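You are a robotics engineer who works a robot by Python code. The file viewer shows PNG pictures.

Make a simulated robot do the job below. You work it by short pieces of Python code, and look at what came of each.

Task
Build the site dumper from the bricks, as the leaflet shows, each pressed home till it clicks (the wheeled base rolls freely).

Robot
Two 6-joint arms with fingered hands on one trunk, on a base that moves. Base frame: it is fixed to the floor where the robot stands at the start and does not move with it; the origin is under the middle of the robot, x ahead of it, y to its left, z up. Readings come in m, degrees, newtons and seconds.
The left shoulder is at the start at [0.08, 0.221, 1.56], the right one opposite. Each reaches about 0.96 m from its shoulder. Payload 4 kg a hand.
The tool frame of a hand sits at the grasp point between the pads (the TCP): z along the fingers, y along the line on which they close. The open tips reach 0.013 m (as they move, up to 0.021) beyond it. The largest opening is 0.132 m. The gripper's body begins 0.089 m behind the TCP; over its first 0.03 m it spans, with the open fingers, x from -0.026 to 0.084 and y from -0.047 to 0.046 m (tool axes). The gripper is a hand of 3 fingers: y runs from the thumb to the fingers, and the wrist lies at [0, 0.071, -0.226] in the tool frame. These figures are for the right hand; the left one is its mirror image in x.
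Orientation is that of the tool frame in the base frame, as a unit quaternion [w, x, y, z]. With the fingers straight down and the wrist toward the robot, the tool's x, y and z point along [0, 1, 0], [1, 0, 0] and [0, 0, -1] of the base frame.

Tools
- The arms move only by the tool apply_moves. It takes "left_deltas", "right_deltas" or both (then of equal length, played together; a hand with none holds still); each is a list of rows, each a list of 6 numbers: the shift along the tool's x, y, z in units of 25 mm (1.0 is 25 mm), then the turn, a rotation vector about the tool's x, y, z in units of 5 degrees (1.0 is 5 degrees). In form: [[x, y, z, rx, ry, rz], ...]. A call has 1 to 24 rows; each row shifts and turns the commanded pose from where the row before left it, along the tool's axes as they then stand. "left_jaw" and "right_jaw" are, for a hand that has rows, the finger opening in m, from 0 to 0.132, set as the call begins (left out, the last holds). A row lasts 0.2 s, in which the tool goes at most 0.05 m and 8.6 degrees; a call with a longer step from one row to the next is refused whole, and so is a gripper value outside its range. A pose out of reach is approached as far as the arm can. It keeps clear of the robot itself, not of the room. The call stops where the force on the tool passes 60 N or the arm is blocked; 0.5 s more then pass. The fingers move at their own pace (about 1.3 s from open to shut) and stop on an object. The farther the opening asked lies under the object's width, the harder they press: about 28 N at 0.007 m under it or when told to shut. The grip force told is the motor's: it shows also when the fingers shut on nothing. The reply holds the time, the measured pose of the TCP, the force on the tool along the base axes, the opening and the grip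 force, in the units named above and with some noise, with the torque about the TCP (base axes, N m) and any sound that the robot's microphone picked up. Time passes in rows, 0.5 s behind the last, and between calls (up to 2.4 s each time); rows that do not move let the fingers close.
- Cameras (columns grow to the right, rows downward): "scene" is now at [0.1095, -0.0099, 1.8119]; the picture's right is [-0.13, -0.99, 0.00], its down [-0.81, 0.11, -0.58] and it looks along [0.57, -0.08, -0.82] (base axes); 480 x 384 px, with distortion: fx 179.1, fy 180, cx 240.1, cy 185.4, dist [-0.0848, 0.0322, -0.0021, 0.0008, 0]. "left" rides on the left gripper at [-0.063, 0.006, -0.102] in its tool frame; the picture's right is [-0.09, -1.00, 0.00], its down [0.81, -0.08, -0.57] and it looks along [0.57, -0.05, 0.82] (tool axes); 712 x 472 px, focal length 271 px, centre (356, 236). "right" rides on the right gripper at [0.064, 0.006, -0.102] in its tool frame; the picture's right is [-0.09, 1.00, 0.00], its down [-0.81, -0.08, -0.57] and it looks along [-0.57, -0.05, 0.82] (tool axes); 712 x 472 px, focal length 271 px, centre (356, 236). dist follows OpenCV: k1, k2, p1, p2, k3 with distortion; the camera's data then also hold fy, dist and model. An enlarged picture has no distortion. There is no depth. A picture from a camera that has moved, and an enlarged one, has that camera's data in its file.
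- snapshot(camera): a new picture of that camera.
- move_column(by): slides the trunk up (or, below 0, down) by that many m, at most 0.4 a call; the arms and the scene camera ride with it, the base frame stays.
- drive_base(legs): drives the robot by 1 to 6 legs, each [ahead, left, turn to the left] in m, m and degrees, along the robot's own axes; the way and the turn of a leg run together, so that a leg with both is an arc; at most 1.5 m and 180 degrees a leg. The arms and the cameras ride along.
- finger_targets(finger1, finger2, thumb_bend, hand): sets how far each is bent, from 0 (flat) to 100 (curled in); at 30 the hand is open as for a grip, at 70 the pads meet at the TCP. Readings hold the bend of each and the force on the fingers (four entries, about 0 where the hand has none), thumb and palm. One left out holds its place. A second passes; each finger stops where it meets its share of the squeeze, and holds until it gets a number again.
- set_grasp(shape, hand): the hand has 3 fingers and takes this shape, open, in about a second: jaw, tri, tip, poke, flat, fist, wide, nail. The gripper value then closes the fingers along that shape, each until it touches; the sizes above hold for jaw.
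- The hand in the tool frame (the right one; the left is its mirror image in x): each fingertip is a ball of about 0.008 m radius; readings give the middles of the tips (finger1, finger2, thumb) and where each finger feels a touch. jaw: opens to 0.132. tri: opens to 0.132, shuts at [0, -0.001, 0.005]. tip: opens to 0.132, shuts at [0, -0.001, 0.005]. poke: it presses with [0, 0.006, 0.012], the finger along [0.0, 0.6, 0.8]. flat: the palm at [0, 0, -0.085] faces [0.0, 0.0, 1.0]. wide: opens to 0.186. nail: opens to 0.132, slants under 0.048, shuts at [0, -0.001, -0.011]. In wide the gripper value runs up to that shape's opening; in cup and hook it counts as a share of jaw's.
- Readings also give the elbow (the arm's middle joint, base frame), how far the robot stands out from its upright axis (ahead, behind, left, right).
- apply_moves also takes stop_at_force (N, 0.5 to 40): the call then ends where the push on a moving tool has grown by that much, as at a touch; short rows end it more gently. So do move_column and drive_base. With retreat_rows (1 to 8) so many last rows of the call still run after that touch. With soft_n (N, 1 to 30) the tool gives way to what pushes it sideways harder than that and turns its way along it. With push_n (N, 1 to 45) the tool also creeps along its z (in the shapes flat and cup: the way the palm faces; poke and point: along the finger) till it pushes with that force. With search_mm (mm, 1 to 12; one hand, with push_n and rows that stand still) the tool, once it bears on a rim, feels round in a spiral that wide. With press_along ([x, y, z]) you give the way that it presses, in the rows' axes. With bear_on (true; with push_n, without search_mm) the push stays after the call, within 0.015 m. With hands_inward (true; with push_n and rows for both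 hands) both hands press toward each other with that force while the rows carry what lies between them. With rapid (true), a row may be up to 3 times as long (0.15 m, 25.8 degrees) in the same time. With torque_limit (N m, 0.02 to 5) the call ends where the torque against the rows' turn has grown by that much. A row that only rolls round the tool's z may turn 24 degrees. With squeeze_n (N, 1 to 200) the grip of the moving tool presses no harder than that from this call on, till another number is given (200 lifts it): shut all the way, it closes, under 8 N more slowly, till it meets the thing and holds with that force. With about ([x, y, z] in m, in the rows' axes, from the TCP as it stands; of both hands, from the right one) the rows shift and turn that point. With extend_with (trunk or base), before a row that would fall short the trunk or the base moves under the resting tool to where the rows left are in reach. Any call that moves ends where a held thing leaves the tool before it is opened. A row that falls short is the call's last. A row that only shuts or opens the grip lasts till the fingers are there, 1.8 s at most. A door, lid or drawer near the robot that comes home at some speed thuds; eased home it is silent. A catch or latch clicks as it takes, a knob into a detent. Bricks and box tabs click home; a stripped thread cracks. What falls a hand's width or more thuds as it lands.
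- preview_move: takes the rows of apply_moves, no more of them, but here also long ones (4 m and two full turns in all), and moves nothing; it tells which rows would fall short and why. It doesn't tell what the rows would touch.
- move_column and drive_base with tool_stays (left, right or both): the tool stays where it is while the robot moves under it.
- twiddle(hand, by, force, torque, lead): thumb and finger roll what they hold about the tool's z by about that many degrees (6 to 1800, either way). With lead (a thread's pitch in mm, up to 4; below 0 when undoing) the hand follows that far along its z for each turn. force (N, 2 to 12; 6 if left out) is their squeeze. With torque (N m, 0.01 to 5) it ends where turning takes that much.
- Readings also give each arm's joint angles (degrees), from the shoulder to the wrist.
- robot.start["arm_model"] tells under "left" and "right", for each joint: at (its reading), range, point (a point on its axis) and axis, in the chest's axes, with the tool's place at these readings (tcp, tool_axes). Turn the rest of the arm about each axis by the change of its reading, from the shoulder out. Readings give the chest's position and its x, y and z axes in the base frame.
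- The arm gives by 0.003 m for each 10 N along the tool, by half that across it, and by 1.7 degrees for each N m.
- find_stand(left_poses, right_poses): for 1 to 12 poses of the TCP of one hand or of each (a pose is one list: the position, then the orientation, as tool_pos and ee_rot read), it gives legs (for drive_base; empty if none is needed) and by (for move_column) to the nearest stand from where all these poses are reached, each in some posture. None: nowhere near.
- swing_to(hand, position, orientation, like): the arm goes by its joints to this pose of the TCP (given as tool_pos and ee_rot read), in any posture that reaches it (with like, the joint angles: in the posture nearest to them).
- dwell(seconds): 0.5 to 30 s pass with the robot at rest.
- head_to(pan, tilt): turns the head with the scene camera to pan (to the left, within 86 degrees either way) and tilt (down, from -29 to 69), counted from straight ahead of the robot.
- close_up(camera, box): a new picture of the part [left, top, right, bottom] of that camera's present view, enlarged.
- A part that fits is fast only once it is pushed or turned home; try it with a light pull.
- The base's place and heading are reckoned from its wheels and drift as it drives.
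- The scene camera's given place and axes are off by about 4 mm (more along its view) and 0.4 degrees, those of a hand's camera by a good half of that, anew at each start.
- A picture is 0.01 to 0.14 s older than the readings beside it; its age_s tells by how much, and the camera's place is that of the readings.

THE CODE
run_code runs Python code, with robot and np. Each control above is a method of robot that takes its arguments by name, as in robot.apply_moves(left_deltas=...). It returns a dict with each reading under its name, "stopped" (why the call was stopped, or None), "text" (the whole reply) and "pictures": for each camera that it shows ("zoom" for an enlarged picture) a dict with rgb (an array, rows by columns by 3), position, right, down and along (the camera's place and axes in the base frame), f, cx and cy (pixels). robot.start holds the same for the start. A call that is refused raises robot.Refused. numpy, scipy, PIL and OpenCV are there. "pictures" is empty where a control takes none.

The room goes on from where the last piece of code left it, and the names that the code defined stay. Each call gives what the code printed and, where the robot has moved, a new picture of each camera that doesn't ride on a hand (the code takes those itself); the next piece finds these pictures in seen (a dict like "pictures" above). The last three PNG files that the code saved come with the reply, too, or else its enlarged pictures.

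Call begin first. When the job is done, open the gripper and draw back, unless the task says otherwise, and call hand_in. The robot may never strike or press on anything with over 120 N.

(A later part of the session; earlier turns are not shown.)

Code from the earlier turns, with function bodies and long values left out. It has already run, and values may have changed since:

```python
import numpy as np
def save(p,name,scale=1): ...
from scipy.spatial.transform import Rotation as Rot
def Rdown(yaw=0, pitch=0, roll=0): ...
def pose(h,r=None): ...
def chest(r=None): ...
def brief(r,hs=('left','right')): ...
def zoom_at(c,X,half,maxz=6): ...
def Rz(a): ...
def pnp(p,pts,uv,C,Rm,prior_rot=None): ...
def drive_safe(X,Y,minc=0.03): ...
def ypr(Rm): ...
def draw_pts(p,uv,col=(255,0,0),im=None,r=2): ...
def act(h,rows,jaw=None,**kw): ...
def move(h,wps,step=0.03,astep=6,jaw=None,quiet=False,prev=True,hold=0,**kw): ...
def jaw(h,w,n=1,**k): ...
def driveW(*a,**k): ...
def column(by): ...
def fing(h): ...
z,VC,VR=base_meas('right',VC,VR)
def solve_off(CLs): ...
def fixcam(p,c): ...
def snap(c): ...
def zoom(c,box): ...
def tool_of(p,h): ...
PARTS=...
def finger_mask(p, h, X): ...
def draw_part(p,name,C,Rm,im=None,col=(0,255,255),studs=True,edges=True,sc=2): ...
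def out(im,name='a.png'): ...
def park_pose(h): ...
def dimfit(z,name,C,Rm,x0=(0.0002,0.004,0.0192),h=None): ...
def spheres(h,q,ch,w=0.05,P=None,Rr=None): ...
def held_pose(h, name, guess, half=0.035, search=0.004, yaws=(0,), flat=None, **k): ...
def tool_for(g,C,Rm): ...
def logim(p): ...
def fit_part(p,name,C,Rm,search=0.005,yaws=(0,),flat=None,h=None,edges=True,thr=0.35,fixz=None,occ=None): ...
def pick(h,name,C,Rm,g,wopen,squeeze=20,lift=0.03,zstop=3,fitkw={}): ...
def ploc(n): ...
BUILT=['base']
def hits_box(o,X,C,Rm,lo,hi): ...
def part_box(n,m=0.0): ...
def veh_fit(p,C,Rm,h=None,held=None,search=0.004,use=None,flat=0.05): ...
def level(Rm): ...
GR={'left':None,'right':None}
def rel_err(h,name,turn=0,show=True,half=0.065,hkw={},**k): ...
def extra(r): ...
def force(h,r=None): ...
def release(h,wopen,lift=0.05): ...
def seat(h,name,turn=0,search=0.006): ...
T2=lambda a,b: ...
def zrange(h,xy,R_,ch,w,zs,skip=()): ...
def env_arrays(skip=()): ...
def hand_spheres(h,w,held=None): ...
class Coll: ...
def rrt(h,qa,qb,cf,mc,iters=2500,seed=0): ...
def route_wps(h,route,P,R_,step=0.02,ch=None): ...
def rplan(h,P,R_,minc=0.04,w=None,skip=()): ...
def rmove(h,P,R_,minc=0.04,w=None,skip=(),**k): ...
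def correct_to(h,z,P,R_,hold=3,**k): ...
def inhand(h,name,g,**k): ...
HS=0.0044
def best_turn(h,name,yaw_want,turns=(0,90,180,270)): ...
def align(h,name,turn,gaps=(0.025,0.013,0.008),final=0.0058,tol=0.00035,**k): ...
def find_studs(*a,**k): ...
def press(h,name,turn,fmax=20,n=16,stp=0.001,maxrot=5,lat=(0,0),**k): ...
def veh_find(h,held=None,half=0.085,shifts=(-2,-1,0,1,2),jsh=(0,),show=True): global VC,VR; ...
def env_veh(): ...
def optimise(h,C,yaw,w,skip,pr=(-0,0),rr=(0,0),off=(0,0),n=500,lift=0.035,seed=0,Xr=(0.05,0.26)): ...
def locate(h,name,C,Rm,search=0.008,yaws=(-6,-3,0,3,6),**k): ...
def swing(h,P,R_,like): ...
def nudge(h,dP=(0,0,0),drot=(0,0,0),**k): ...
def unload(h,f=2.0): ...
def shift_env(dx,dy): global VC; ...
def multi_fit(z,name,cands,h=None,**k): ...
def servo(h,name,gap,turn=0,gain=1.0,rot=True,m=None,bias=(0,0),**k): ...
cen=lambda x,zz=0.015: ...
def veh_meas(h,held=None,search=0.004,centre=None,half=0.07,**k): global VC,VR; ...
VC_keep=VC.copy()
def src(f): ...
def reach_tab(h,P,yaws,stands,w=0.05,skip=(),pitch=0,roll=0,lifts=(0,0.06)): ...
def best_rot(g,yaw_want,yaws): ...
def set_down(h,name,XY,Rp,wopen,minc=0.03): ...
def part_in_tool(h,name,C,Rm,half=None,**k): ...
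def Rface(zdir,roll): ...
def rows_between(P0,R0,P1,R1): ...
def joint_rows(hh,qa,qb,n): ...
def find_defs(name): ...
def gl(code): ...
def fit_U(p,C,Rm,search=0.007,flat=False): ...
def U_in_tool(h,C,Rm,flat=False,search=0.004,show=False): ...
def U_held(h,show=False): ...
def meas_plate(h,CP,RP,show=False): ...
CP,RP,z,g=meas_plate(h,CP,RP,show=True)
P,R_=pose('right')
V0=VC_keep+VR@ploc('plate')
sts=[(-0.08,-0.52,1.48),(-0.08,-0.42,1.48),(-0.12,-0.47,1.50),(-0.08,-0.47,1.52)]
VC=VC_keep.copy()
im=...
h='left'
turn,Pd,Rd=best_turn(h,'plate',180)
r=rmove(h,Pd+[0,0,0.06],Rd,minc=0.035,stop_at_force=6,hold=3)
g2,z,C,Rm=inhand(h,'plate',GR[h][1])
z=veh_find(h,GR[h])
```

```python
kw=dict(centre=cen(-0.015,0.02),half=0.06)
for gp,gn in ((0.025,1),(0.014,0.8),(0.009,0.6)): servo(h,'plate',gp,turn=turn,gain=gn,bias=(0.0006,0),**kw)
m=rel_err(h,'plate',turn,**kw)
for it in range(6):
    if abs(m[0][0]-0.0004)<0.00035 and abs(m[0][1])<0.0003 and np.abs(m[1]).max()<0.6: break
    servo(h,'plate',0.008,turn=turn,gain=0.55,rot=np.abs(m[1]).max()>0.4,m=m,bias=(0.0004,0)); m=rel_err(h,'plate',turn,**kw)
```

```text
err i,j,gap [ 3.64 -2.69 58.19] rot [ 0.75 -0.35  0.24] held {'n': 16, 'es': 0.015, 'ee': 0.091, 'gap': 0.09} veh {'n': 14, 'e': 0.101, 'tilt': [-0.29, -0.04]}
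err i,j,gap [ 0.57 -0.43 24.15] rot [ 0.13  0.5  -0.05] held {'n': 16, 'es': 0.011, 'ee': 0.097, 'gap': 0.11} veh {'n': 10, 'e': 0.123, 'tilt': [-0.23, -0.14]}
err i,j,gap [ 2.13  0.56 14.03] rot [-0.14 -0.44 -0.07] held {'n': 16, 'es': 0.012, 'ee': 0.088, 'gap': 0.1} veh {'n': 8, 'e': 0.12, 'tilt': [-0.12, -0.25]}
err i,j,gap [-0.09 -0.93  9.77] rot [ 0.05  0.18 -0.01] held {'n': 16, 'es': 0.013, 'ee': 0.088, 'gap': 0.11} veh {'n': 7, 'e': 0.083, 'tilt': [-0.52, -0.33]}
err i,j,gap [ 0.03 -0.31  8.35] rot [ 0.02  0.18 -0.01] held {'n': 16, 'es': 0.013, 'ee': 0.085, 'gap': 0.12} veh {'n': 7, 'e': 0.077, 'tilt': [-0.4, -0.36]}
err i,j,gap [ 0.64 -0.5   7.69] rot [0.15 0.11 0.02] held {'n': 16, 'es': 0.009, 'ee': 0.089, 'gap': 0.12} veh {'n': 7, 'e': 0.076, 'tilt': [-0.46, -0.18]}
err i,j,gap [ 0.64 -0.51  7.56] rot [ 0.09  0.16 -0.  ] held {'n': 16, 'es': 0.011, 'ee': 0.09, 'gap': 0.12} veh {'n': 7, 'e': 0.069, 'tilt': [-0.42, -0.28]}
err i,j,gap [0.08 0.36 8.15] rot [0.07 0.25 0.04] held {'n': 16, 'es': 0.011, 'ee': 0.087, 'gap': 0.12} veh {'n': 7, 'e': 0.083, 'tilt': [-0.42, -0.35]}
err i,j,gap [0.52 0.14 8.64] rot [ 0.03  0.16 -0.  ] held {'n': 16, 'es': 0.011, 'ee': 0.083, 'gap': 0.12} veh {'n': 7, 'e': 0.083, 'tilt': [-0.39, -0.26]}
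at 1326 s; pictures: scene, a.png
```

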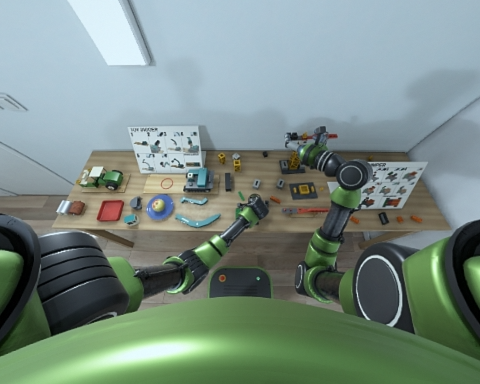

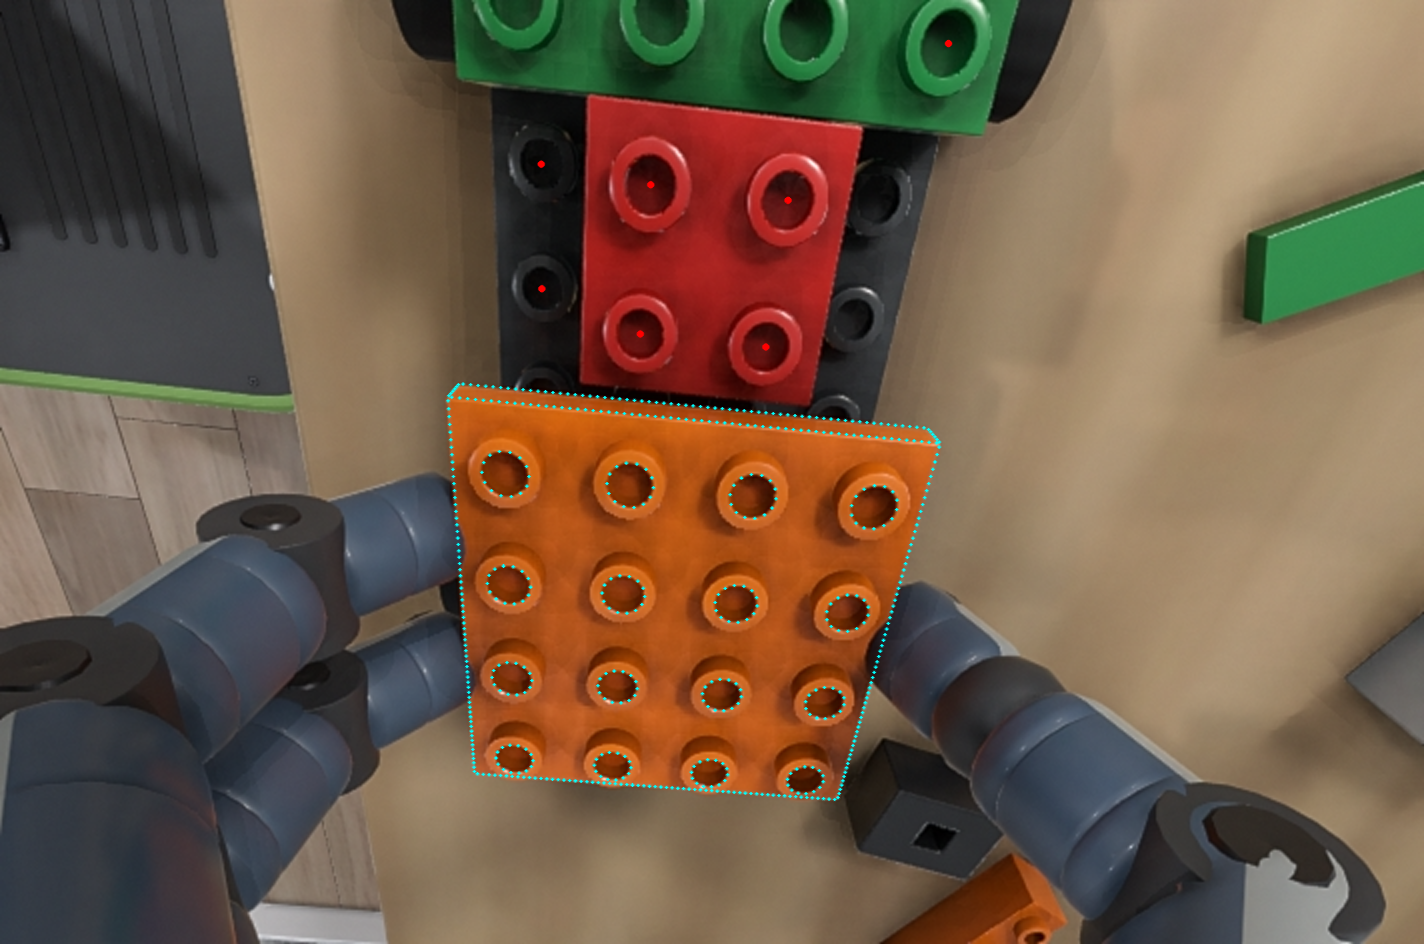

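```python
kw=dict(centre=cen(-0.03,0.022),half=0.06)
def creep_in(h,name,turn,n=10,fmax=8,gmin=0.0045,bias=(0,0),**k):
    m=rel_err(h,name,turn,show=False,**k)
    for i in range(n):
        e=m[0]; lat=np.zeros(3)
        if e[2]>gmin: lat=VR@np.r_[-(e[:2]-np.array(bias))*0.5,0]
        dz=-0.001 if (np.linalg.norm(e[:2]-bias)<0.0006 or e[2]>gmin+0.002 or e[2]<=gmin) else 0
        r=nudge(h,(lat[0],lat[1],dz),hold=2); F=force(h); print(i,F.round(1),extra(r),end='  ')
        m=rel_err(h,name,turn,show=True,**k)
        if F[2]>fmax or 'click' in r['text'] or np.linalg.norm(m[0][:2])>0.002 or np.abs(m[1]).max()>3: break
    return m
m=creep_in(h,'plate',turn,n=10,fmax=6,bias=(0.0002,0),**kw); fing(h)
```

```text
err i,j,gap [0.56 0.14 8.62] rot [ 0.14  0.11 -0.01] held {'n': 16, 'es': 0.011, 'ee': 0.082, 'gap': 0.12} veh {'n': 7, 'e': 0.065, 'tilt': [-0.5, -0.22]}
0 [ 0.7 -0.3 -0.4]   err i,j,gap [ 0.45 -0.11  7.38] rot [0.14 0.09 0.02] held {'n': 16, 'es': 0.015, 'ee': 0.088, 'gap': 0.11} veh {'n': 7, 'e': 0.091, 'tilt': [-0.53, -0.17]}
1 [-0.2 -0.7  0. ]   err i,j,gap [0.71 0.79 6.36] rot [0.3  0.44 0.22] held {'n': 16, 'es': 0.011, 'ee': 0.092, 'gap': 0.11} veh {'n': 6, 'e': 0.052, 'tilt': [-0.79, -0.63]}
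2 [-0.5 -0.8 -0.3]   err i,j,gap [0.47 0.57 6.14] rot [0.22 0.27 0.13] held {'n': 16, 'es': 0.012, 'ee': 0.096, 'gap': 0.11} veh {'n': 6, 'e': 0.05, 'tilt': [-0.7, -0.44]}
3 [0.2 0.2 0.1]   err i,j,gap [0.51 0.58 6.09] rot [0.17 0.27 0.11] held {'n': 16, 'es': 0.011, 'ee': 0.09, 'gap': 0.11} veh {'n': 6, 'e': 0.046, 'tilt': [-0.66, -0.44]}
4 [ 0.3  0.5 -0.7]   err i,j,gap [ 0.14 -0.74  6.32] rot [ 0.21  0.03 -0.01] held {'n': 16, 'es': 0.013, 'ee': 0.092, 'gap': 0.12} veh {'n': 7, 'e': 0.092, 'tilt': [-0.65, -0.08]}
5 [-0.6  0.1 -0.2]   err i,j,gap [ 0.14 -0.68  6.59] rot [ 0.19 -0.16  0.04] held {'n': 16, 'es': 0.013, 'ee': 0.093, 'gap': 0.12} veh {'n': 6, 'e': 0.059, 'tilt': [-0.63, 0.1]}
6 [0.4 0.3 0.2]   err i,j,gap [0.72 0.36 5.61] rot [0.14 0.42 0.14] held {'n': 16, 'es': 0.012, 'ee': 0.092, 'gap': 0.12} veh {'n': 6, 'e': 0.05, 'tilt': [-0.55, -0.55]}
7 [-0.8 -0.3  0.6]   err i,j,gap [-0.31 -0.03  5.74] rot [ 0.06  0.2  -0.01] held {'n': 16, 'es': 0.013, 'ee': 0.098, 'gap': 0.1} veh {'n': 7, 'e': 0.072, 'tilt': [-0.44, -0.3]}
8 [-0.6 -0.2  0.3]   err i,j,gap [1.41 1.18 3.93] rot [0.24 0.36 0.12] held {'n': 16, 'es': 0.011, 'ee': 0.09, 'gap': 0.11} veh {'n': 6, 'e': 0.04, 'tilt': [-0.69, -0.43]}
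9 [0.4 0.  0.9]   err i,j,gap [1.21 0.98 3.59] rot [0.38 0.62 0.18] held {'n': 16, 'es': 0.013, 'ee': 0.095, 'gap': 0.11} veh {'n': 6, 'e': 0.048, 'tilt': [-0.68, -0.63]}
   tips [[-0.0122, 0.0374, 0.0051], [0.0117, 0.0369, 0.0046], [-0.0003, -0.0375, 0.0033]] ff [8.1, 8.6, 0.0, 0.1, 17.0, 0.0] {'left_touch': [[-0.0121, 0.0308, 0.0047], [0.0121, 0.0313, 0.0043], [0.001, -0.0319, 0.0045]]}
at 1334 s; pictures: scene, a.png
```

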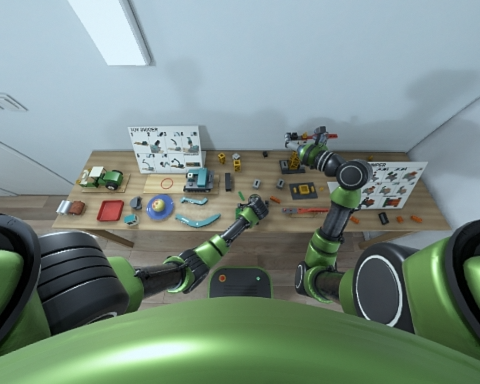

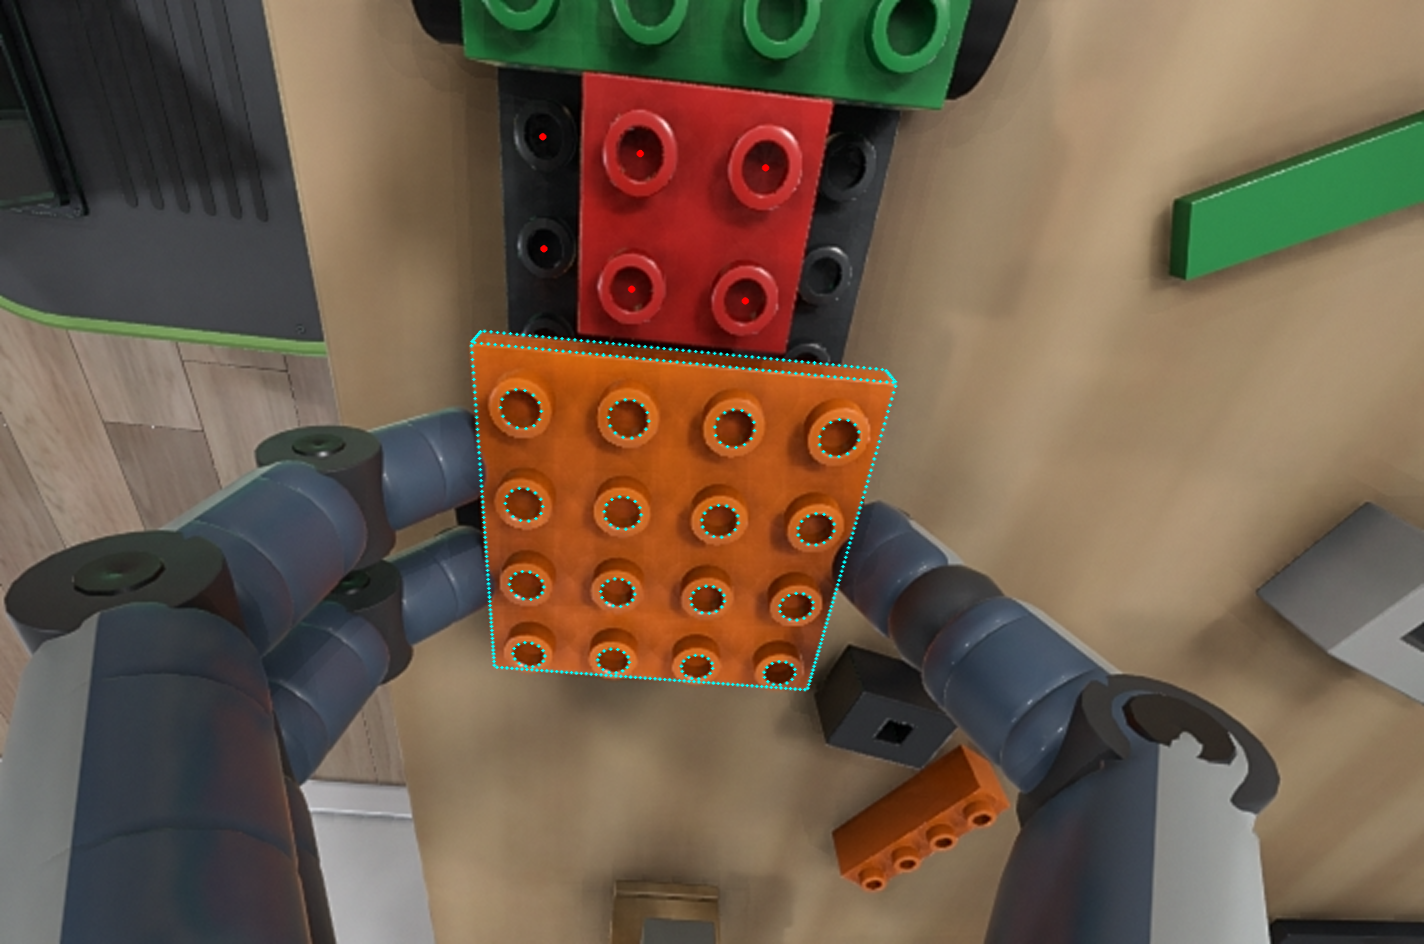

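```python
for fl in (0.05,0.3,2.0):
    for k in range(2): m=rel_err(h,'plate',turn,show=False,flat=fl,**kw)
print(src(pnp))
z=zoom_at(h,VC+VR@np.array([0,0,0.022]),0.035); save(z,'z.png',2)
```

```text
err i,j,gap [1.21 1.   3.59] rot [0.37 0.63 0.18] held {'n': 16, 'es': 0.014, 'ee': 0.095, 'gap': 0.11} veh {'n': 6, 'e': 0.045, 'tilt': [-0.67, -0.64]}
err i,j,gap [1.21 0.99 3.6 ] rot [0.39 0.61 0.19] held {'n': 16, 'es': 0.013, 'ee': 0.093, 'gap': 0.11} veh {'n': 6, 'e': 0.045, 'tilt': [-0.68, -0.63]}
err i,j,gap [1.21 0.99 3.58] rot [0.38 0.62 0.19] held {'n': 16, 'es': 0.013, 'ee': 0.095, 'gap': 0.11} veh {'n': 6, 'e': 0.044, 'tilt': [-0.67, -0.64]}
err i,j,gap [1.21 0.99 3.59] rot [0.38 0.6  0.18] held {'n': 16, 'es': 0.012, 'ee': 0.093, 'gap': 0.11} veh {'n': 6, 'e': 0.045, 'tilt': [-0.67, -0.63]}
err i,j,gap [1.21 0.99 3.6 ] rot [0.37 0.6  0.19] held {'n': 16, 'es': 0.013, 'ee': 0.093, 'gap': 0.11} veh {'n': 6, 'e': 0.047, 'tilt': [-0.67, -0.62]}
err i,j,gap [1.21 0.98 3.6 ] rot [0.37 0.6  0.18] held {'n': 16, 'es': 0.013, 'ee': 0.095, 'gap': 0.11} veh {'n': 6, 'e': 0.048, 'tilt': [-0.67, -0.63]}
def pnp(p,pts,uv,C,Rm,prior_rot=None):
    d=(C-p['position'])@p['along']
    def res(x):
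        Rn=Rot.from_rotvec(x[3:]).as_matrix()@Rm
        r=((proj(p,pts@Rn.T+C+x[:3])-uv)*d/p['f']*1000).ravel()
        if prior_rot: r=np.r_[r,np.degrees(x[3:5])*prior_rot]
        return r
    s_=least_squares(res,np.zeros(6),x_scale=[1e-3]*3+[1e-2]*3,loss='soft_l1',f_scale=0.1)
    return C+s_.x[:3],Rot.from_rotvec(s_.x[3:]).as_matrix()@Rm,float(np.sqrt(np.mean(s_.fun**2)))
at 1334 s; pictures: z.png
```

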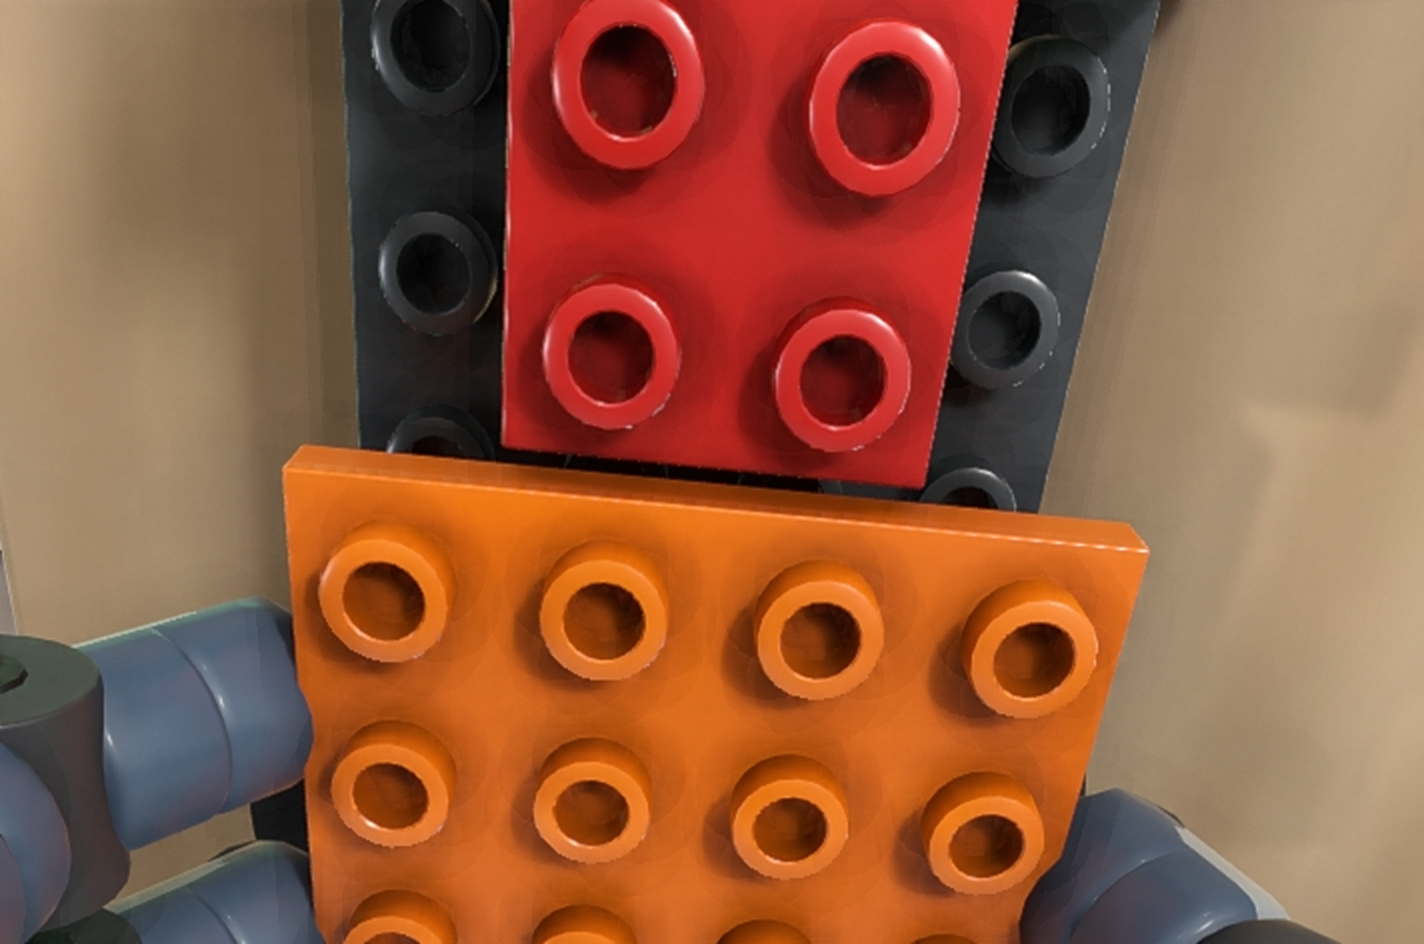

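```python
for it in range(5):
    if np.linalg.norm(m[0][:2])<0.00045: break
    lat=VR@np.r_[-m[0][:2]*0.55,0]; r=nudge(h,(lat[0],lat[1],0),hold=3); print(force(h).round(1),extra(r),end=' '); m=rel_err(h,'plate',turn,show=False,**kw)
if np.linalg.norm(m[0][:2])<0.0006: ok=press(h,'plate',turn,fmax=12,n=6,**kw); print(ok)
fing(h)
```

```text
[ 1.5 -0.3  2.1]  err i,j,gap [1.17 0.99 3.71] rot [0.39 0.56 0.24] held {'n': 16, 'es': 0.011, 'ee': 0.092, 'gap': 0.13} veh {'n': 6, 'e': 0.018, 'tilt': [-0.65, -0.43]}
[ 1.  -0.5  1.7]  err i,j,gap [0.17 0.23 3.28] rot [0.22 0.14 0.05] held {'n': 16, 'es': 0.014, 'ee': 0.091, 'gap': 0.11} veh {'n': 7, 'e': 0.079, 'tilt': [-0.58, -0.19]}
0 [3.  0.3 2.1]   err i,j,gap [0.17 0.24 3.24] rot [0.21 0.19 0.05] held {'n': 16, 'es': 0.011, 'ee': 0.094, 'gap': 0.12} veh {'n': 7, 'e': 0.069, 'tilt': [-0.53, -0.25]}
1 [1.6 0.8 3.6]   err i,j,gap [0.16 0.21 3.09] rot [0.27 0.19 0.05] held {'n': 16, 'es': 0.012, 'ee': 0.095, 'gap': 0.11} veh {'n': 7, 'e': 0.064, 'tilt': [-0.52, -0.27]}
2 [-0.1  1.1  4.8]   err i,j,gap [0.16 0.26 3.01] rot [0.23 0.23 0.05] held {'n': 16, 'es': 0.012, 'ee': 0.096, 'gap': 0.12} veh {'n': 7, 'e': 0.058, 'tilt': [-0.51, -0.3]}
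3 [-0.3 -0.6  5.2]   err i,j,gap [0.17 0.23 3.06] rot [0.3  0.18 0.05] held {'n': 16, 'es': 0.01, 'ee': 0.109, 'gap': 0.11} veh {'n': 7, 'e': 0.057, 'tilt': [-0.61, -0.27]}
4 [-0.6  0.7  8.1]   err i,j,gap [0.14 0.26 3.02] rot [0.37 0.17 0.05] held {'n': 16, 'es': 0.01, 'ee': 0.111, 'gap': 0.11} veh {'n': 7, 'e': 0.057, 'tilt': [-0.62, -0.26]}
5 [-0.8  0.8  8.5]   err i,j,gap [0.19 0.27 3.23] rot [ 0.4  -0.1   0.07] held {'n': 16, 'es': 0.011, 'ee': 0.103, 'gap': 0.11} veh {'n': 6, 'e': 0.036, 'tilt': [-0.68, 0.01]}
False
   tips [[-0.0122, 0.0374, 0.0051], [0.0117, 0.0369, 0.0046], [-0.0003, -0.0375, 0.0033]] ff [9.4, 9.5, 0.0, 0.0, 17.9, 0.1] {'left_touch': [[-0.0121, 0.0312, 0.0046], [0.0117, 0.0313, 0.0051], [0.0001, -0.0309, 0.0042]]}
at 1340 s; pictures: scene, a.png
```

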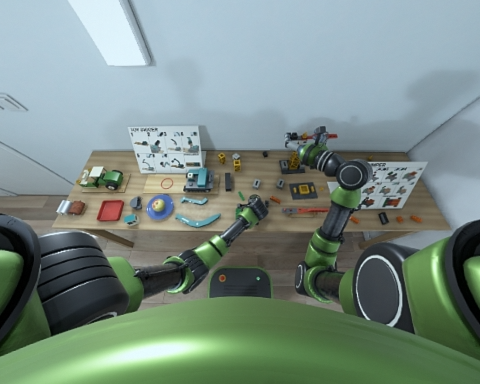

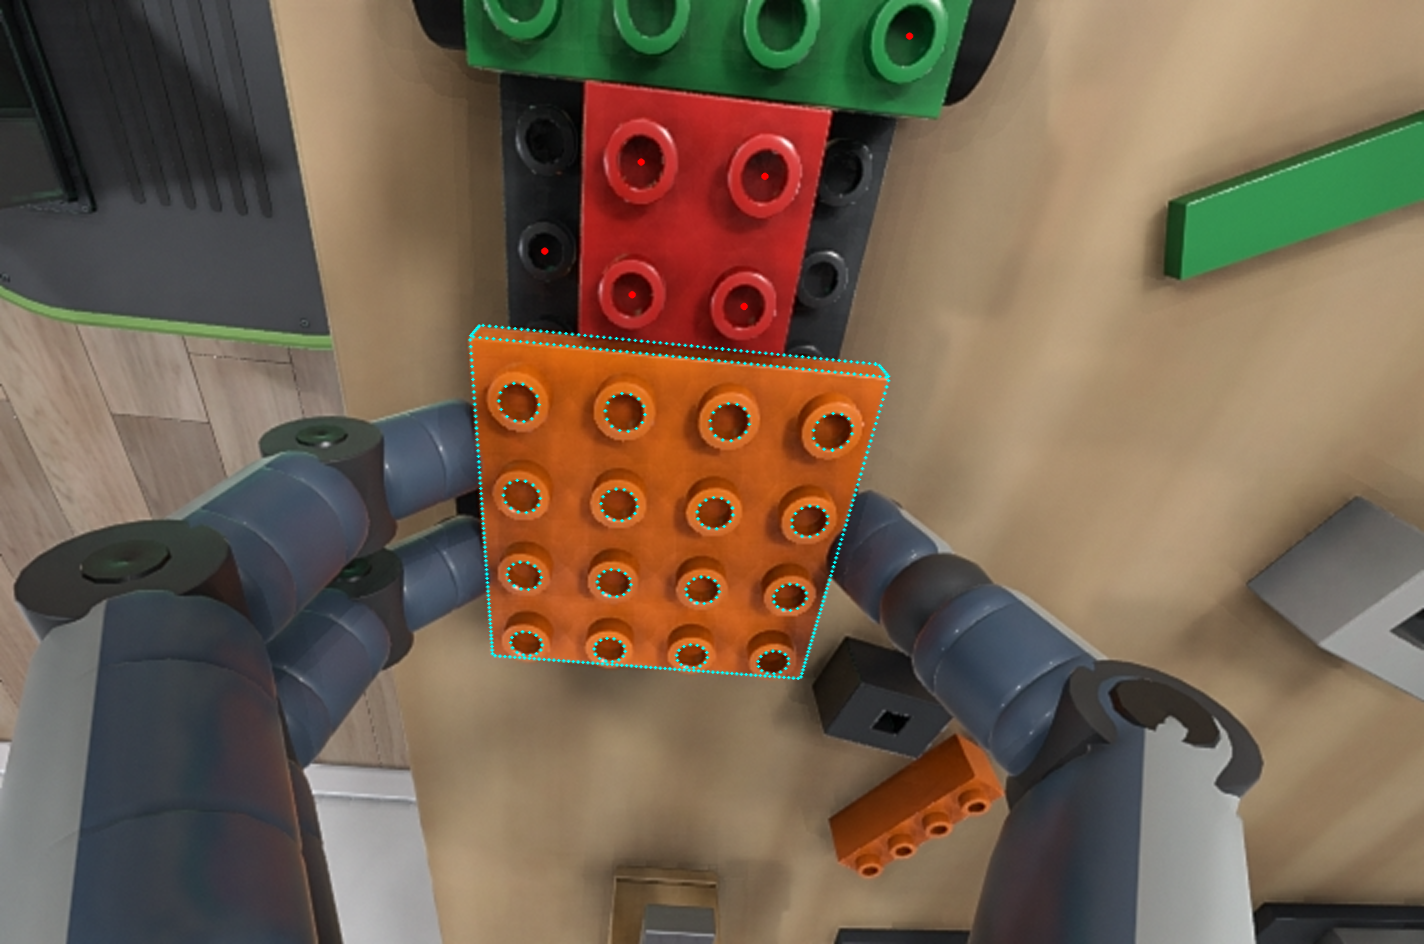

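```python
ok=press(h,'plate',turn,fmax=24,n=14,**kw); print(ok, GR[h][1][0]); fing(h)
```

```text
0 [-1.9 -0.1  9.8]   err i,j,gap [0.11 0.39 2.88] rot [0.43 0.4  0.2 ] held {'n': 16, 'es': 0.011, 'ee': 0.108, 'gap': 0.1} veh {'n': 6, 'e': 0.051, 'tilt': [-0.61, -0.43]}
1 [-1.6  0.7 12.1]   err i,j,gap [0.16 0.35 2.83] rot [0.56 0.25 0.13] held {'n': 16, 'es': 0.011, 'ee': 0.099, 'gap': 0.11} veh {'n': 6, 'e': 0.033, 'tilt': [-0.52, -0.22]}
2 [-0.9 -0.3  6.2]   err i,j,gap [0.1  0.47 2.81] rot [0.77 0.6  0.3 ] held {'n': 16, 'es': 0.013, 'ee': 0.109, 'gap': 0.1} veh {'n': 6, 'e': 0.035, 'tilt': [-0.76, -0.54]}
3 [-0.1  0.2  6.6]   err i,j,gap [0.15 0.36 2.96] rot [0.79 0.32 0.16] held {'n': 16, 'es': 0.011, 'ee': 0.101, 'gap': 0.09} veh {'n': 6, 'e': 0.038, 'tilt': [-0.78, -0.25]}
4 [-1.6 -0.1  9.2]   err i,j,gap [0.13 0.41 2.79] rot [0.73 0.46 0.2 ] held {'n': 16, 'es': 0.011, 'ee': 0.106, 'gap': 0.1} veh {'n': 6, 'e': 0.049, 'tilt': [-0.71, -0.4]}
5 [-1.9 -0.1 11.1]   err i,j,gap [0.1  0.46 2.77] rot [0.76 0.61 0.26] held {'n': 16, 'es': 0.013, 'ee': 0.112, 'gap': 0.09} veh {'n': 6, 'e': 0.04, 'tilt': [-0.77, -0.55]}
6 [-3.   0.1 12.1]   err i,j,gap [0.12 0.45 2.82] rot [0.82 0.55 0.24] held {'n': 16, 'es': 0.015, 'ee': 0.11, 'gap': 0.1} veh {'n': 6, 'e': 0.059, 'tilt': [-0.81, -0.53]}
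7 [-1.  -0.3 14.6]   err i,j,gap [0.1  0.44 2.82] rot [0.79 0.61 0.22] held {'n': 16, 'es': 0.012, 'ee': 0.112, 'gap': 0.09} veh {'n': 6, 'e': 0.047, 'tilt': [-0.86, -0.46]}
8 [-2.4 -0.6 14.4]   err i,j,gap [0.11 0.36 2.89] rot [0.74 0.46 0.17] held {'n': 16, 'es': 0.014, 'ee': 0.108, 'gap': 0.09} veh {'n': 6, 'e': 0.059, 'tilt': [-0.72, -0.42]}
9 [-2.  -0.5 14.4]   err i,j,gap [0.14 0.44 2.85] rot [0.77 0.38 0.22] held {'n': 16, 'es': 0.011, 'ee': 0.115, 'gap': 0.08} veh {'n': 6, 'e': 0.039, 'tilt': [-0.72, -0.28]}
10 [-0.9  0.6 15.9]   err i,j,gap [0.14 0.47 2.81] rot [0.77 0.46 0.28] held {'n': 16, 'es': 0.013, 'ee': 0.105, 'gap': 0.07} veh {'n': 6, 'e': 0.058, 'tilt': [-0.74, -0.29]}
11 [-2.3  0.1 15.1]   err i,j,gap [0.07 0.42 2.46] rot [0.58 0.76 0.22] held {'n': 16, 'es': 0.012, 'ee': 0.114, 'gap': 0.08} veh {'n': 5, 'e': 0.031, 'tilt': [-0.51, -0.65]}
12 [-0.9  0.4 17.2]   err i,j,gap [0.11 0.41 2.83] rot [0.79 0.5  0.21] held {'n': 16, 'es': 0.012, 'ee': 0.115, 'gap': 0.07} veh {'n': 6, 'e': 0.06, 'tilt': [-0.77, -0.41]}
13 [-1.2 -0.2 15.8]   err i,j,gap [0.14 0.43 2.87] rot [0.74 0.35 0.2 ] held {'n': 16, 'es': 0.016, 'ee': 0.106, 'gap': 0.07} veh {'n': 6, 'e': 0.036, 'tilt': [-0.73, -0.29]}
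False [ 0.0009 -0.0007 -0.0174]
   tips [[-0.0115, 0.0355, 0.0044], [0.0119, 0.0352, 0.004], [-0.0003, -0.0355, 0.0044]] ff [9.0, 8.9, 0.0, 0.0, 16.5, 0.1] {'left_touch': [[-0.012, 0.031, 0.0043], [0.0125, 0.0312, 0.0042], [-0.0005, -0.0316, 0.0043]]}
at 1350 s; pictures: scene, a.png
```

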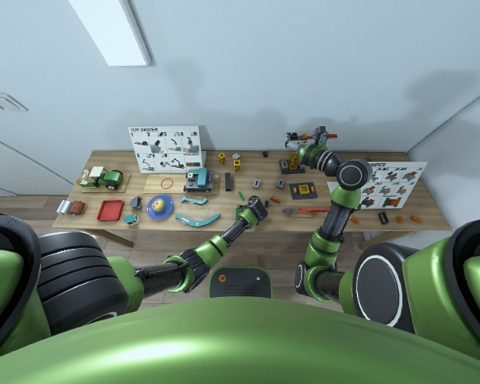

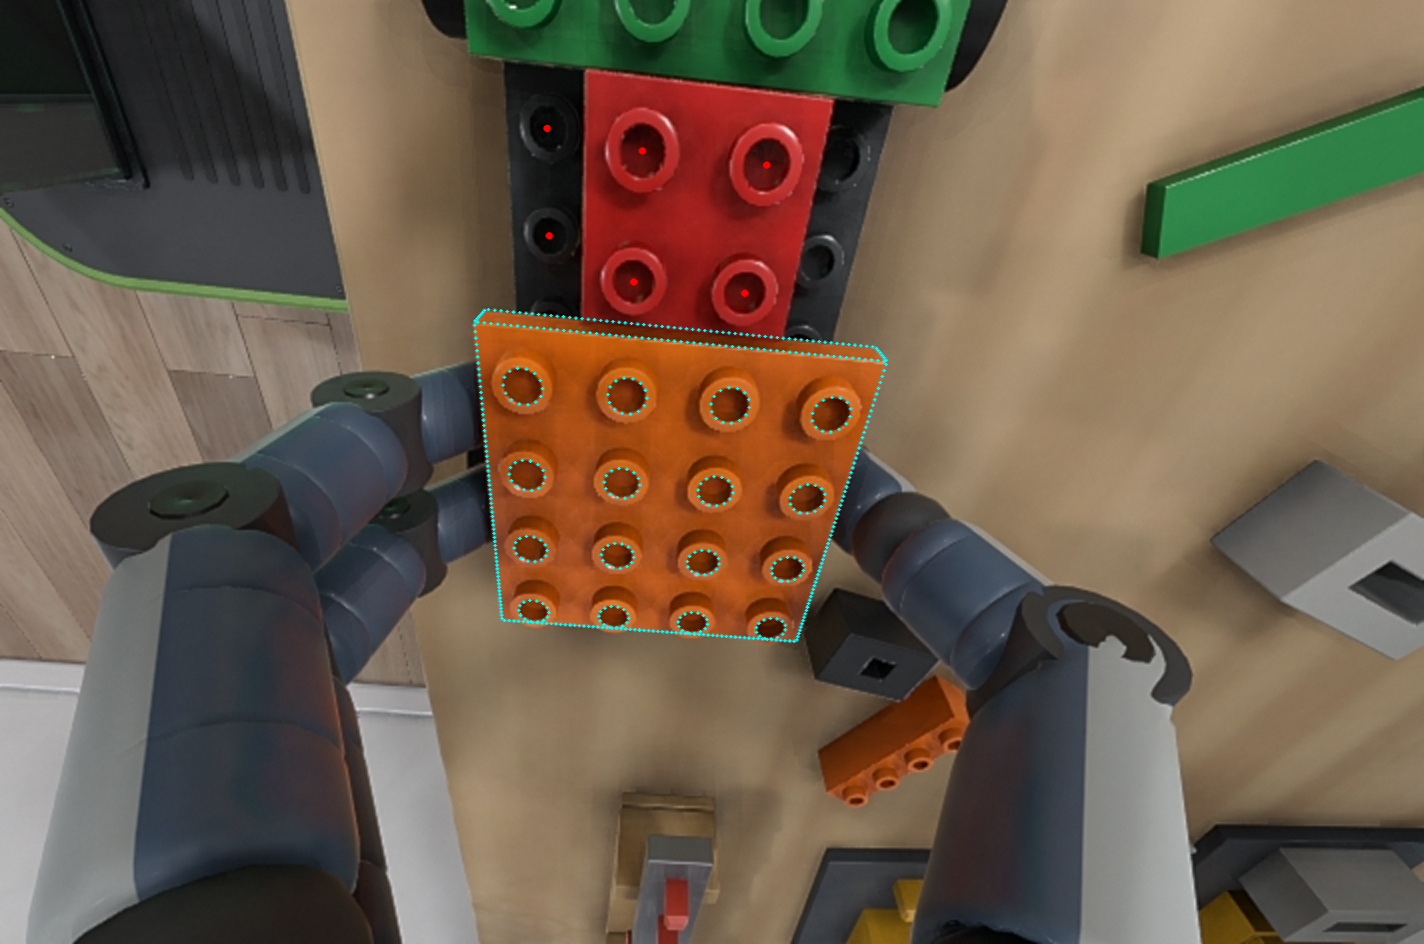

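```python
gP=GR[h][1]
release(h,0.088,lift=0.05)
def part_on_veh(h,name,turn=0,dz=0.0,half=0.06,centre=None,show=True):
    z,iv,UV=veh_meas(h,(None if name in BUILT else None),centre=centre,half=half)
    C0=VC+VR@(ploc(name)+[0,0,dz]); z2=zoom_at(h,C0,max(PARTS[name][:2])*0.008+0.014)
    C,Rm,info=fit_part(z2,name,C0,VR@Rz(turn),h=h,search=0.003); H=PARTS[name][2]
    e=VR.T@(C+Rm@np.array([0,0,-HS-H])-VC)-ploc(name)+[0,0,HS+H]; er=np.degrees(Rot.from_matrix(VR.T@Rm@(VR@Rz(turn)).T@VR).as_rotvec())
    print(name,'err',(e*1000).round(2),'rot',er.round(2),info,iv)
    if show: out(draw_pts(z,(UV+0.5)*2-0.5,(255,0,0),draw_part(z,name,C,Rm),3))
    return e,er,C,Rm
e,er,C,Rm=part_on_veh(h,'plate',turn,0.003,centre=cen(-0.01,0.02))
```

```text
released [ 0.  -0.5  0.1] 
t=1356.8 stop=None
 left P=[ 0.3726 -0.5335  0.8577] F=[ 0.5 -0.5 -0.7] M=[ 0.02  0.02 -0.02] w=0.0856 g=0.0 q=[-43.6, 5.5, 0.0, 84.8, -29.7, -63.2, -128.6]
POOR vehicle fit {'n': 15, 'e': 0.402}
plate err [-1.24  0.71  4.04] rot [0.75 0.37 0.25] {'n': 16, 'es': 0.011, 'ee': 0.099, 'gap': 0.06} {'n': 15, 'e': 0.402, 'tilt': [-0.73, -0.29]}
at 1357 s; pictures: scene, a.png
```

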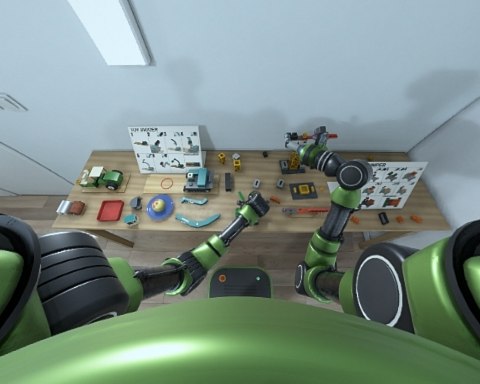

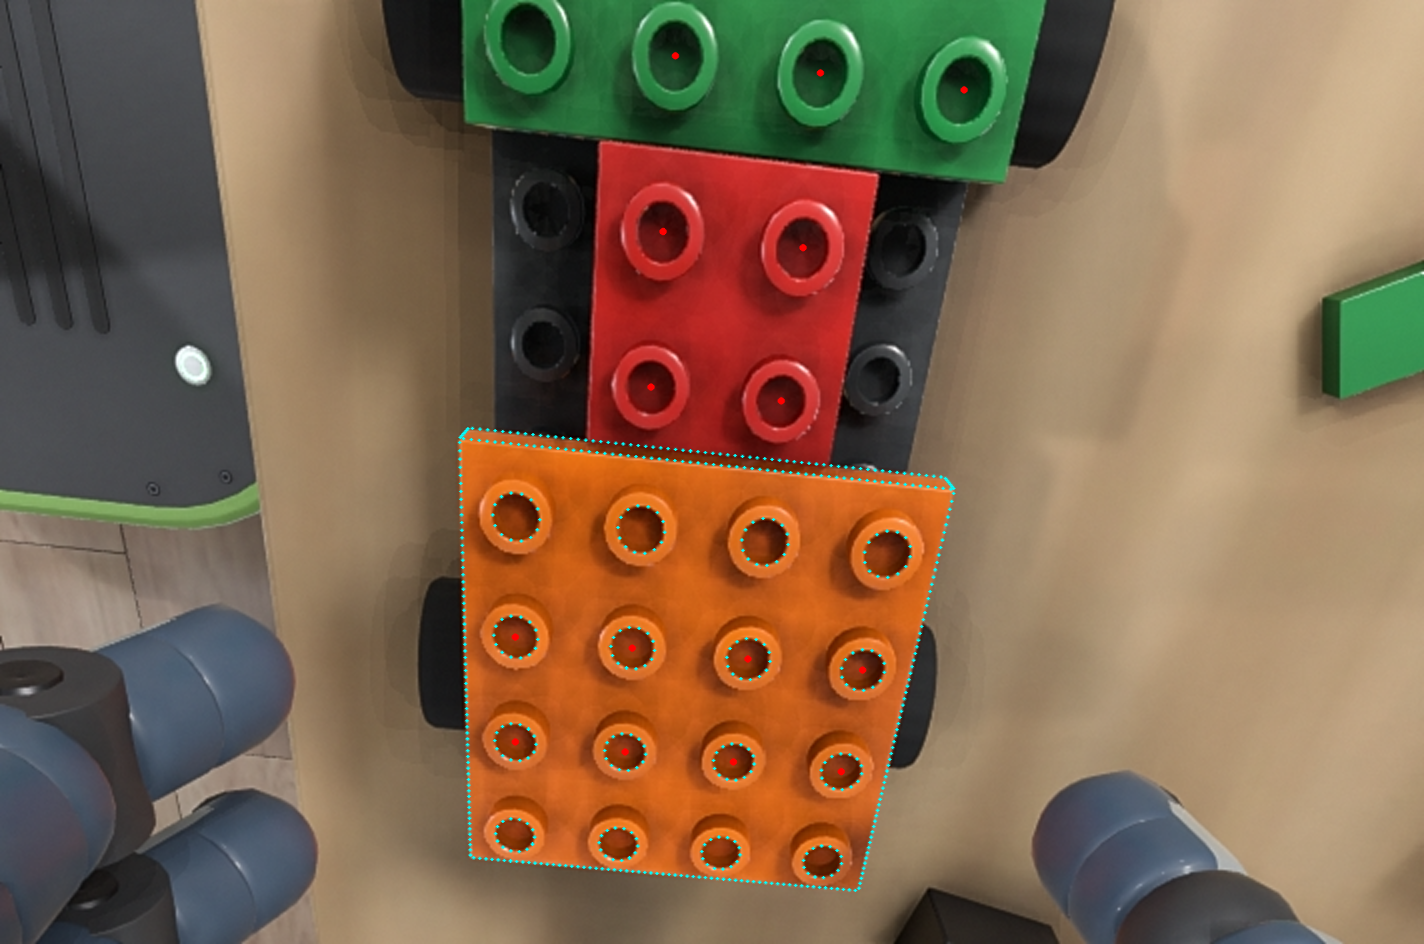

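```python
def loose_err(h,name,turn,C,Rm,show=False,half=0.06,centre=None):
    # pose of a part that is not yet home, against the vehicle
    z2=zoom_at(h,C,max(PARTS[name][:2])*0.008+0.014); C,Rm,info=fit_part(z2,name,C,Rm,h=h,search=0.003); Pt,Rt=tool_of(z2,h); g=(Rt.T@(C-Pt),Rt.T@Rm)
    z,iv,UV=veh_meas(h,(name,g),centre=centre,half=half); Pt,Rt=tool_of(z,h); C,Rm=Pt+Rt@g[0],Rt@g[1]; H=PARTS[name][2]
    e=VR.T@(C+Rm@np.array([0,0,-HS-H])-VC)-ploc(name)+[0,0,HS+H]; er=np.degrees(Rot.from_matrix(VR.T@Rm@(VR@Rz(turn)).T@VR).as_rotvec())
    print(name,'err',(e*1000).round(2),'rot',er.round(2),'in tool',(g[0]*1000).round(1),info['n'],info['es'],iv)
    if show: out(draw_pts(z,(UV+0.5)*2-0.5,(255,0,0),draw_part(z,name,C,Rm),3))
    return e,er,C,Rm
e,er,C,Rm=loose_err(h,'plate',turn,C,Rm,centre=cen(-0.02,0.02))
r=jaw(h,0.0,n=3,squeeze_n=25); fing(h)
P,R_=pose(h); Rg=Rdown(ypr(VR)[2]-90)
r=move(h,[(C+[0,0,0.0155+0.006],Rg)],step=0.006,hold=3,stop_at_force=3)
e,er,C,Rm=loose_err(h,'plate',turn,C,Rm,centre=cen(-0.02,0.02),show=True)
```

```text
plate err [0.13 0.12 2.83] rot [ 0.22  0.25 -0.1 ] in tool [ 0.9 -1.7 32.4] 16 0.014 {'n': 11, 'e': 0.1, 'tilt': [-0.17, -0.19]}
   tips [[-0.0118, 0.0017, 0.0044], [0.0123, 0.0026, 0.0039], [0.0006, 0.0003, 0.0007]] ff [0.0, 0.0, 0.0, 0.0, 0.0, 0.1] {}
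t=1362.3 stop=None
 left P=[ 0.3711 -0.5322  0.8486] F=[-1.  -0.6 -0.8] M=[-0.02 -0.01  0.02] w=0.0000 g=25.8 q=[-43.8, 5.4, 0.0, 83.0, -31.0, -61.1, -127.0]
plate err [0.01 0.21 3.03] rot [0.57 0.43 0.04] in tool [ 1.9 -0.4 21.5] 6 0.017 {'n': 11, 'e': 0.115, 'tilt': [-0.23, -0.05]}
at 1364 s; pictures: scene, a.png
```

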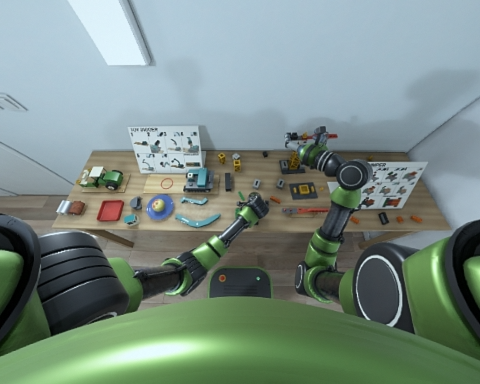

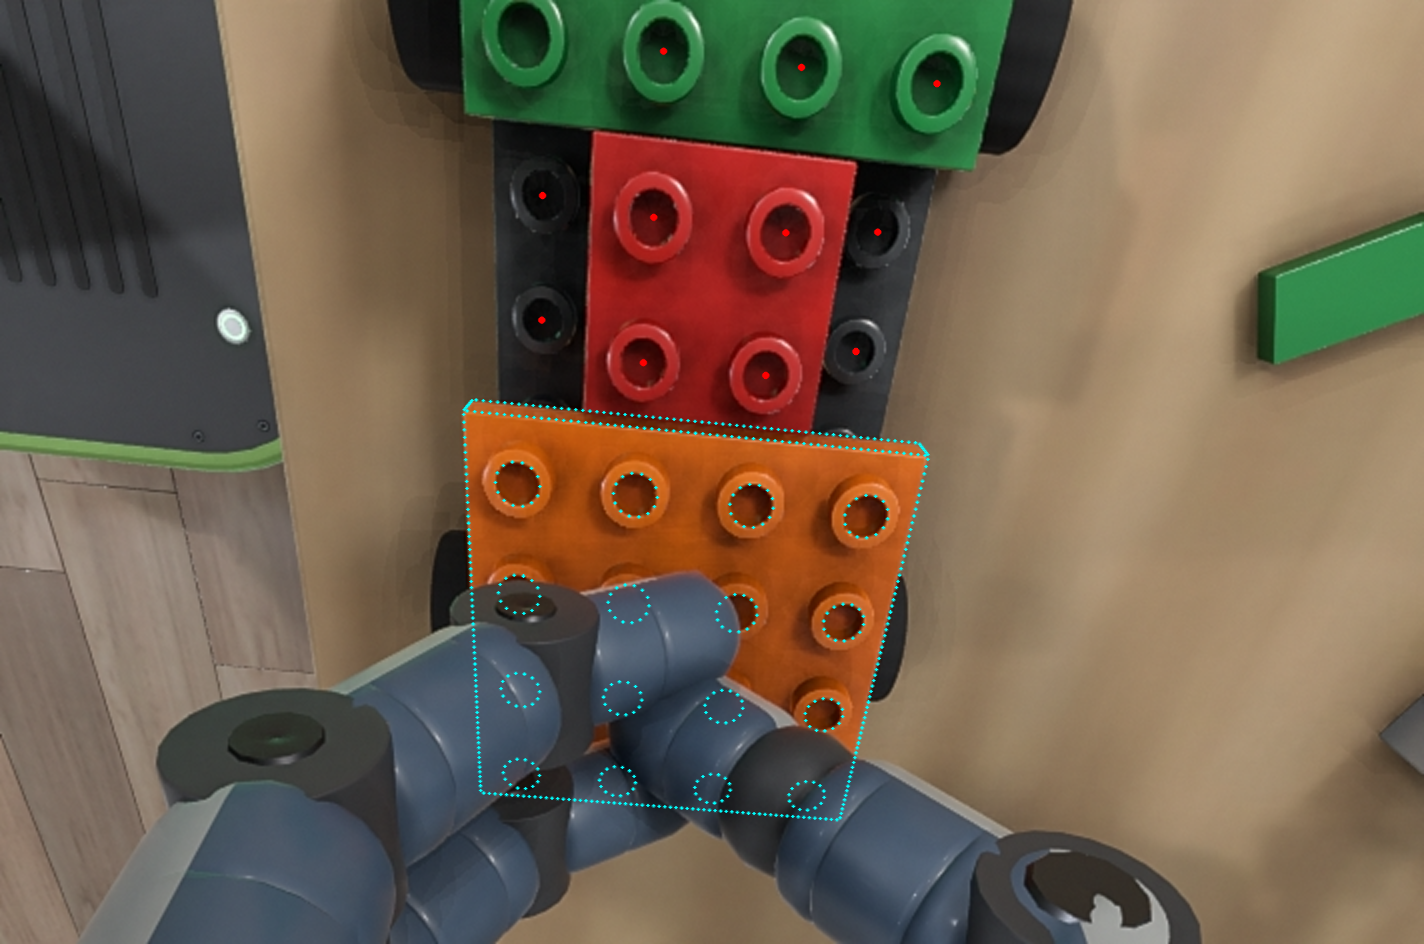

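```python
def poke_press(h,name,turn,C,Rm,fmax=26,n=24,stp=0.001,centre=None,every=1):
    for i in range(n):
        r=nudge(h,(0,0,-stp),hold=2); F=force(h); print(i,F.round(1),extra(r),end='  ')
        if F[2]>2 or 'click' in r['text']:
            e,er,C,Rm=loose_err(h,name,turn,C,Rm,centre=centre,show=True)
            if np.linalg.norm(e[:2])>0.002 or np.abs(er).max()>4.5: break
        else: print()
        if F[2]>fmax or 'click' in r['text']: break
    return 'click' in r['text'],C,Rm
P,R_=pose(h); nudge(h,R_@[0.001,-0.003,0.003],hold=2)
ok,C,Rm=poke_press(h,'plate',turn,C,Rm,centre=cen(-0.02,0.02)); fing(h)
```

```text
0 [-0.8  0.3 -0.8]   
1 [-0.3 -1.2  0. ]   
2 [ 0.9  0.1 -0.1]   
3 [ 0.1 -0.1 -0.2]   
4 [0.2 0.4 0.3]   
5 [-0.6 -0.  -0.1]   
6 [0.2 0.3 0.6]   
7 [-1.5  0.4  3.8]   plate err [0.12 0.1  3.34] rot [ 0.34 -0.42 -0.01] in tool [ 1.1  3.1 11.4] 5 0.016 {'n': 10, 'e': 0.116, 'tilt': [-0.34, -0.21]}
8 [-1.2 -0.5  5.3]   plate err [0.11 0.07 3.31] rot [ 0.03 -0.42 -0.07] in tool [ 1.1  2.7 11. ] 5 0.014 {'n': 10, 'e': 0.115, 'tilt': [-0.15, -0.08]}
9 [-2.  -0.3  8.1]   plate err [0.08 0.11 3.27] rot [ 0.02 -0.81 -0.05] in tool [ 1.1  2.3 10.7] 5 0.017 {'n': 10, 'e': 0.119, 'tilt': [-0.23, -0.04]}
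10 [-0.8  0.1  8.7]   plate err [0.05 0.13 3.22] rot [-0.12 -1.69 -0.07] in tool [ 1.4  3.4 10.2] 5 0.013 {'n': 10, 'e': 0.112, 'tilt': [-0.39, -0.06]}
11 [-0.4  0.7  7.6]   plate err [0.04 0.12 3.24] rot [-0.26 -1.8  -0.09] in tool [ 1.4  3.4 10.1] 5 0.015 {'n': 10, 'e': 0.115, 'tilt': [-0.38, -0.05]}
12 [-0.7 -0.4  8.7]   plate err [0.03 0.08 3.22] rot [-0.37 -1.87 -0.13] in tool [1.4 3.2 9.9] 5 0.012 {'n': 10, 'e': 0.108, 'tilt': [-0.35, -0.09]}
13 [-2.5 -0.7  8.8]   plate err [0.09 0.14 2.99] rot [-1.2  -4.83 -0.03] in tool [1.4 3.1 9.4] 5 0.014 {'n': 10, 'e': 0.113, 'tilt': [-0.34, -0.14]}
   tips [[-0.012, 0.0008, 0.0034], [0.0123, 0.0026, 0.0039], [0.0006, 0.0003, 0.0007]] ff [0.0, 0.1, 0.0, 0.1, 0.0, 0.0] {}
at 1377 s; pictures: scene, a.png
```

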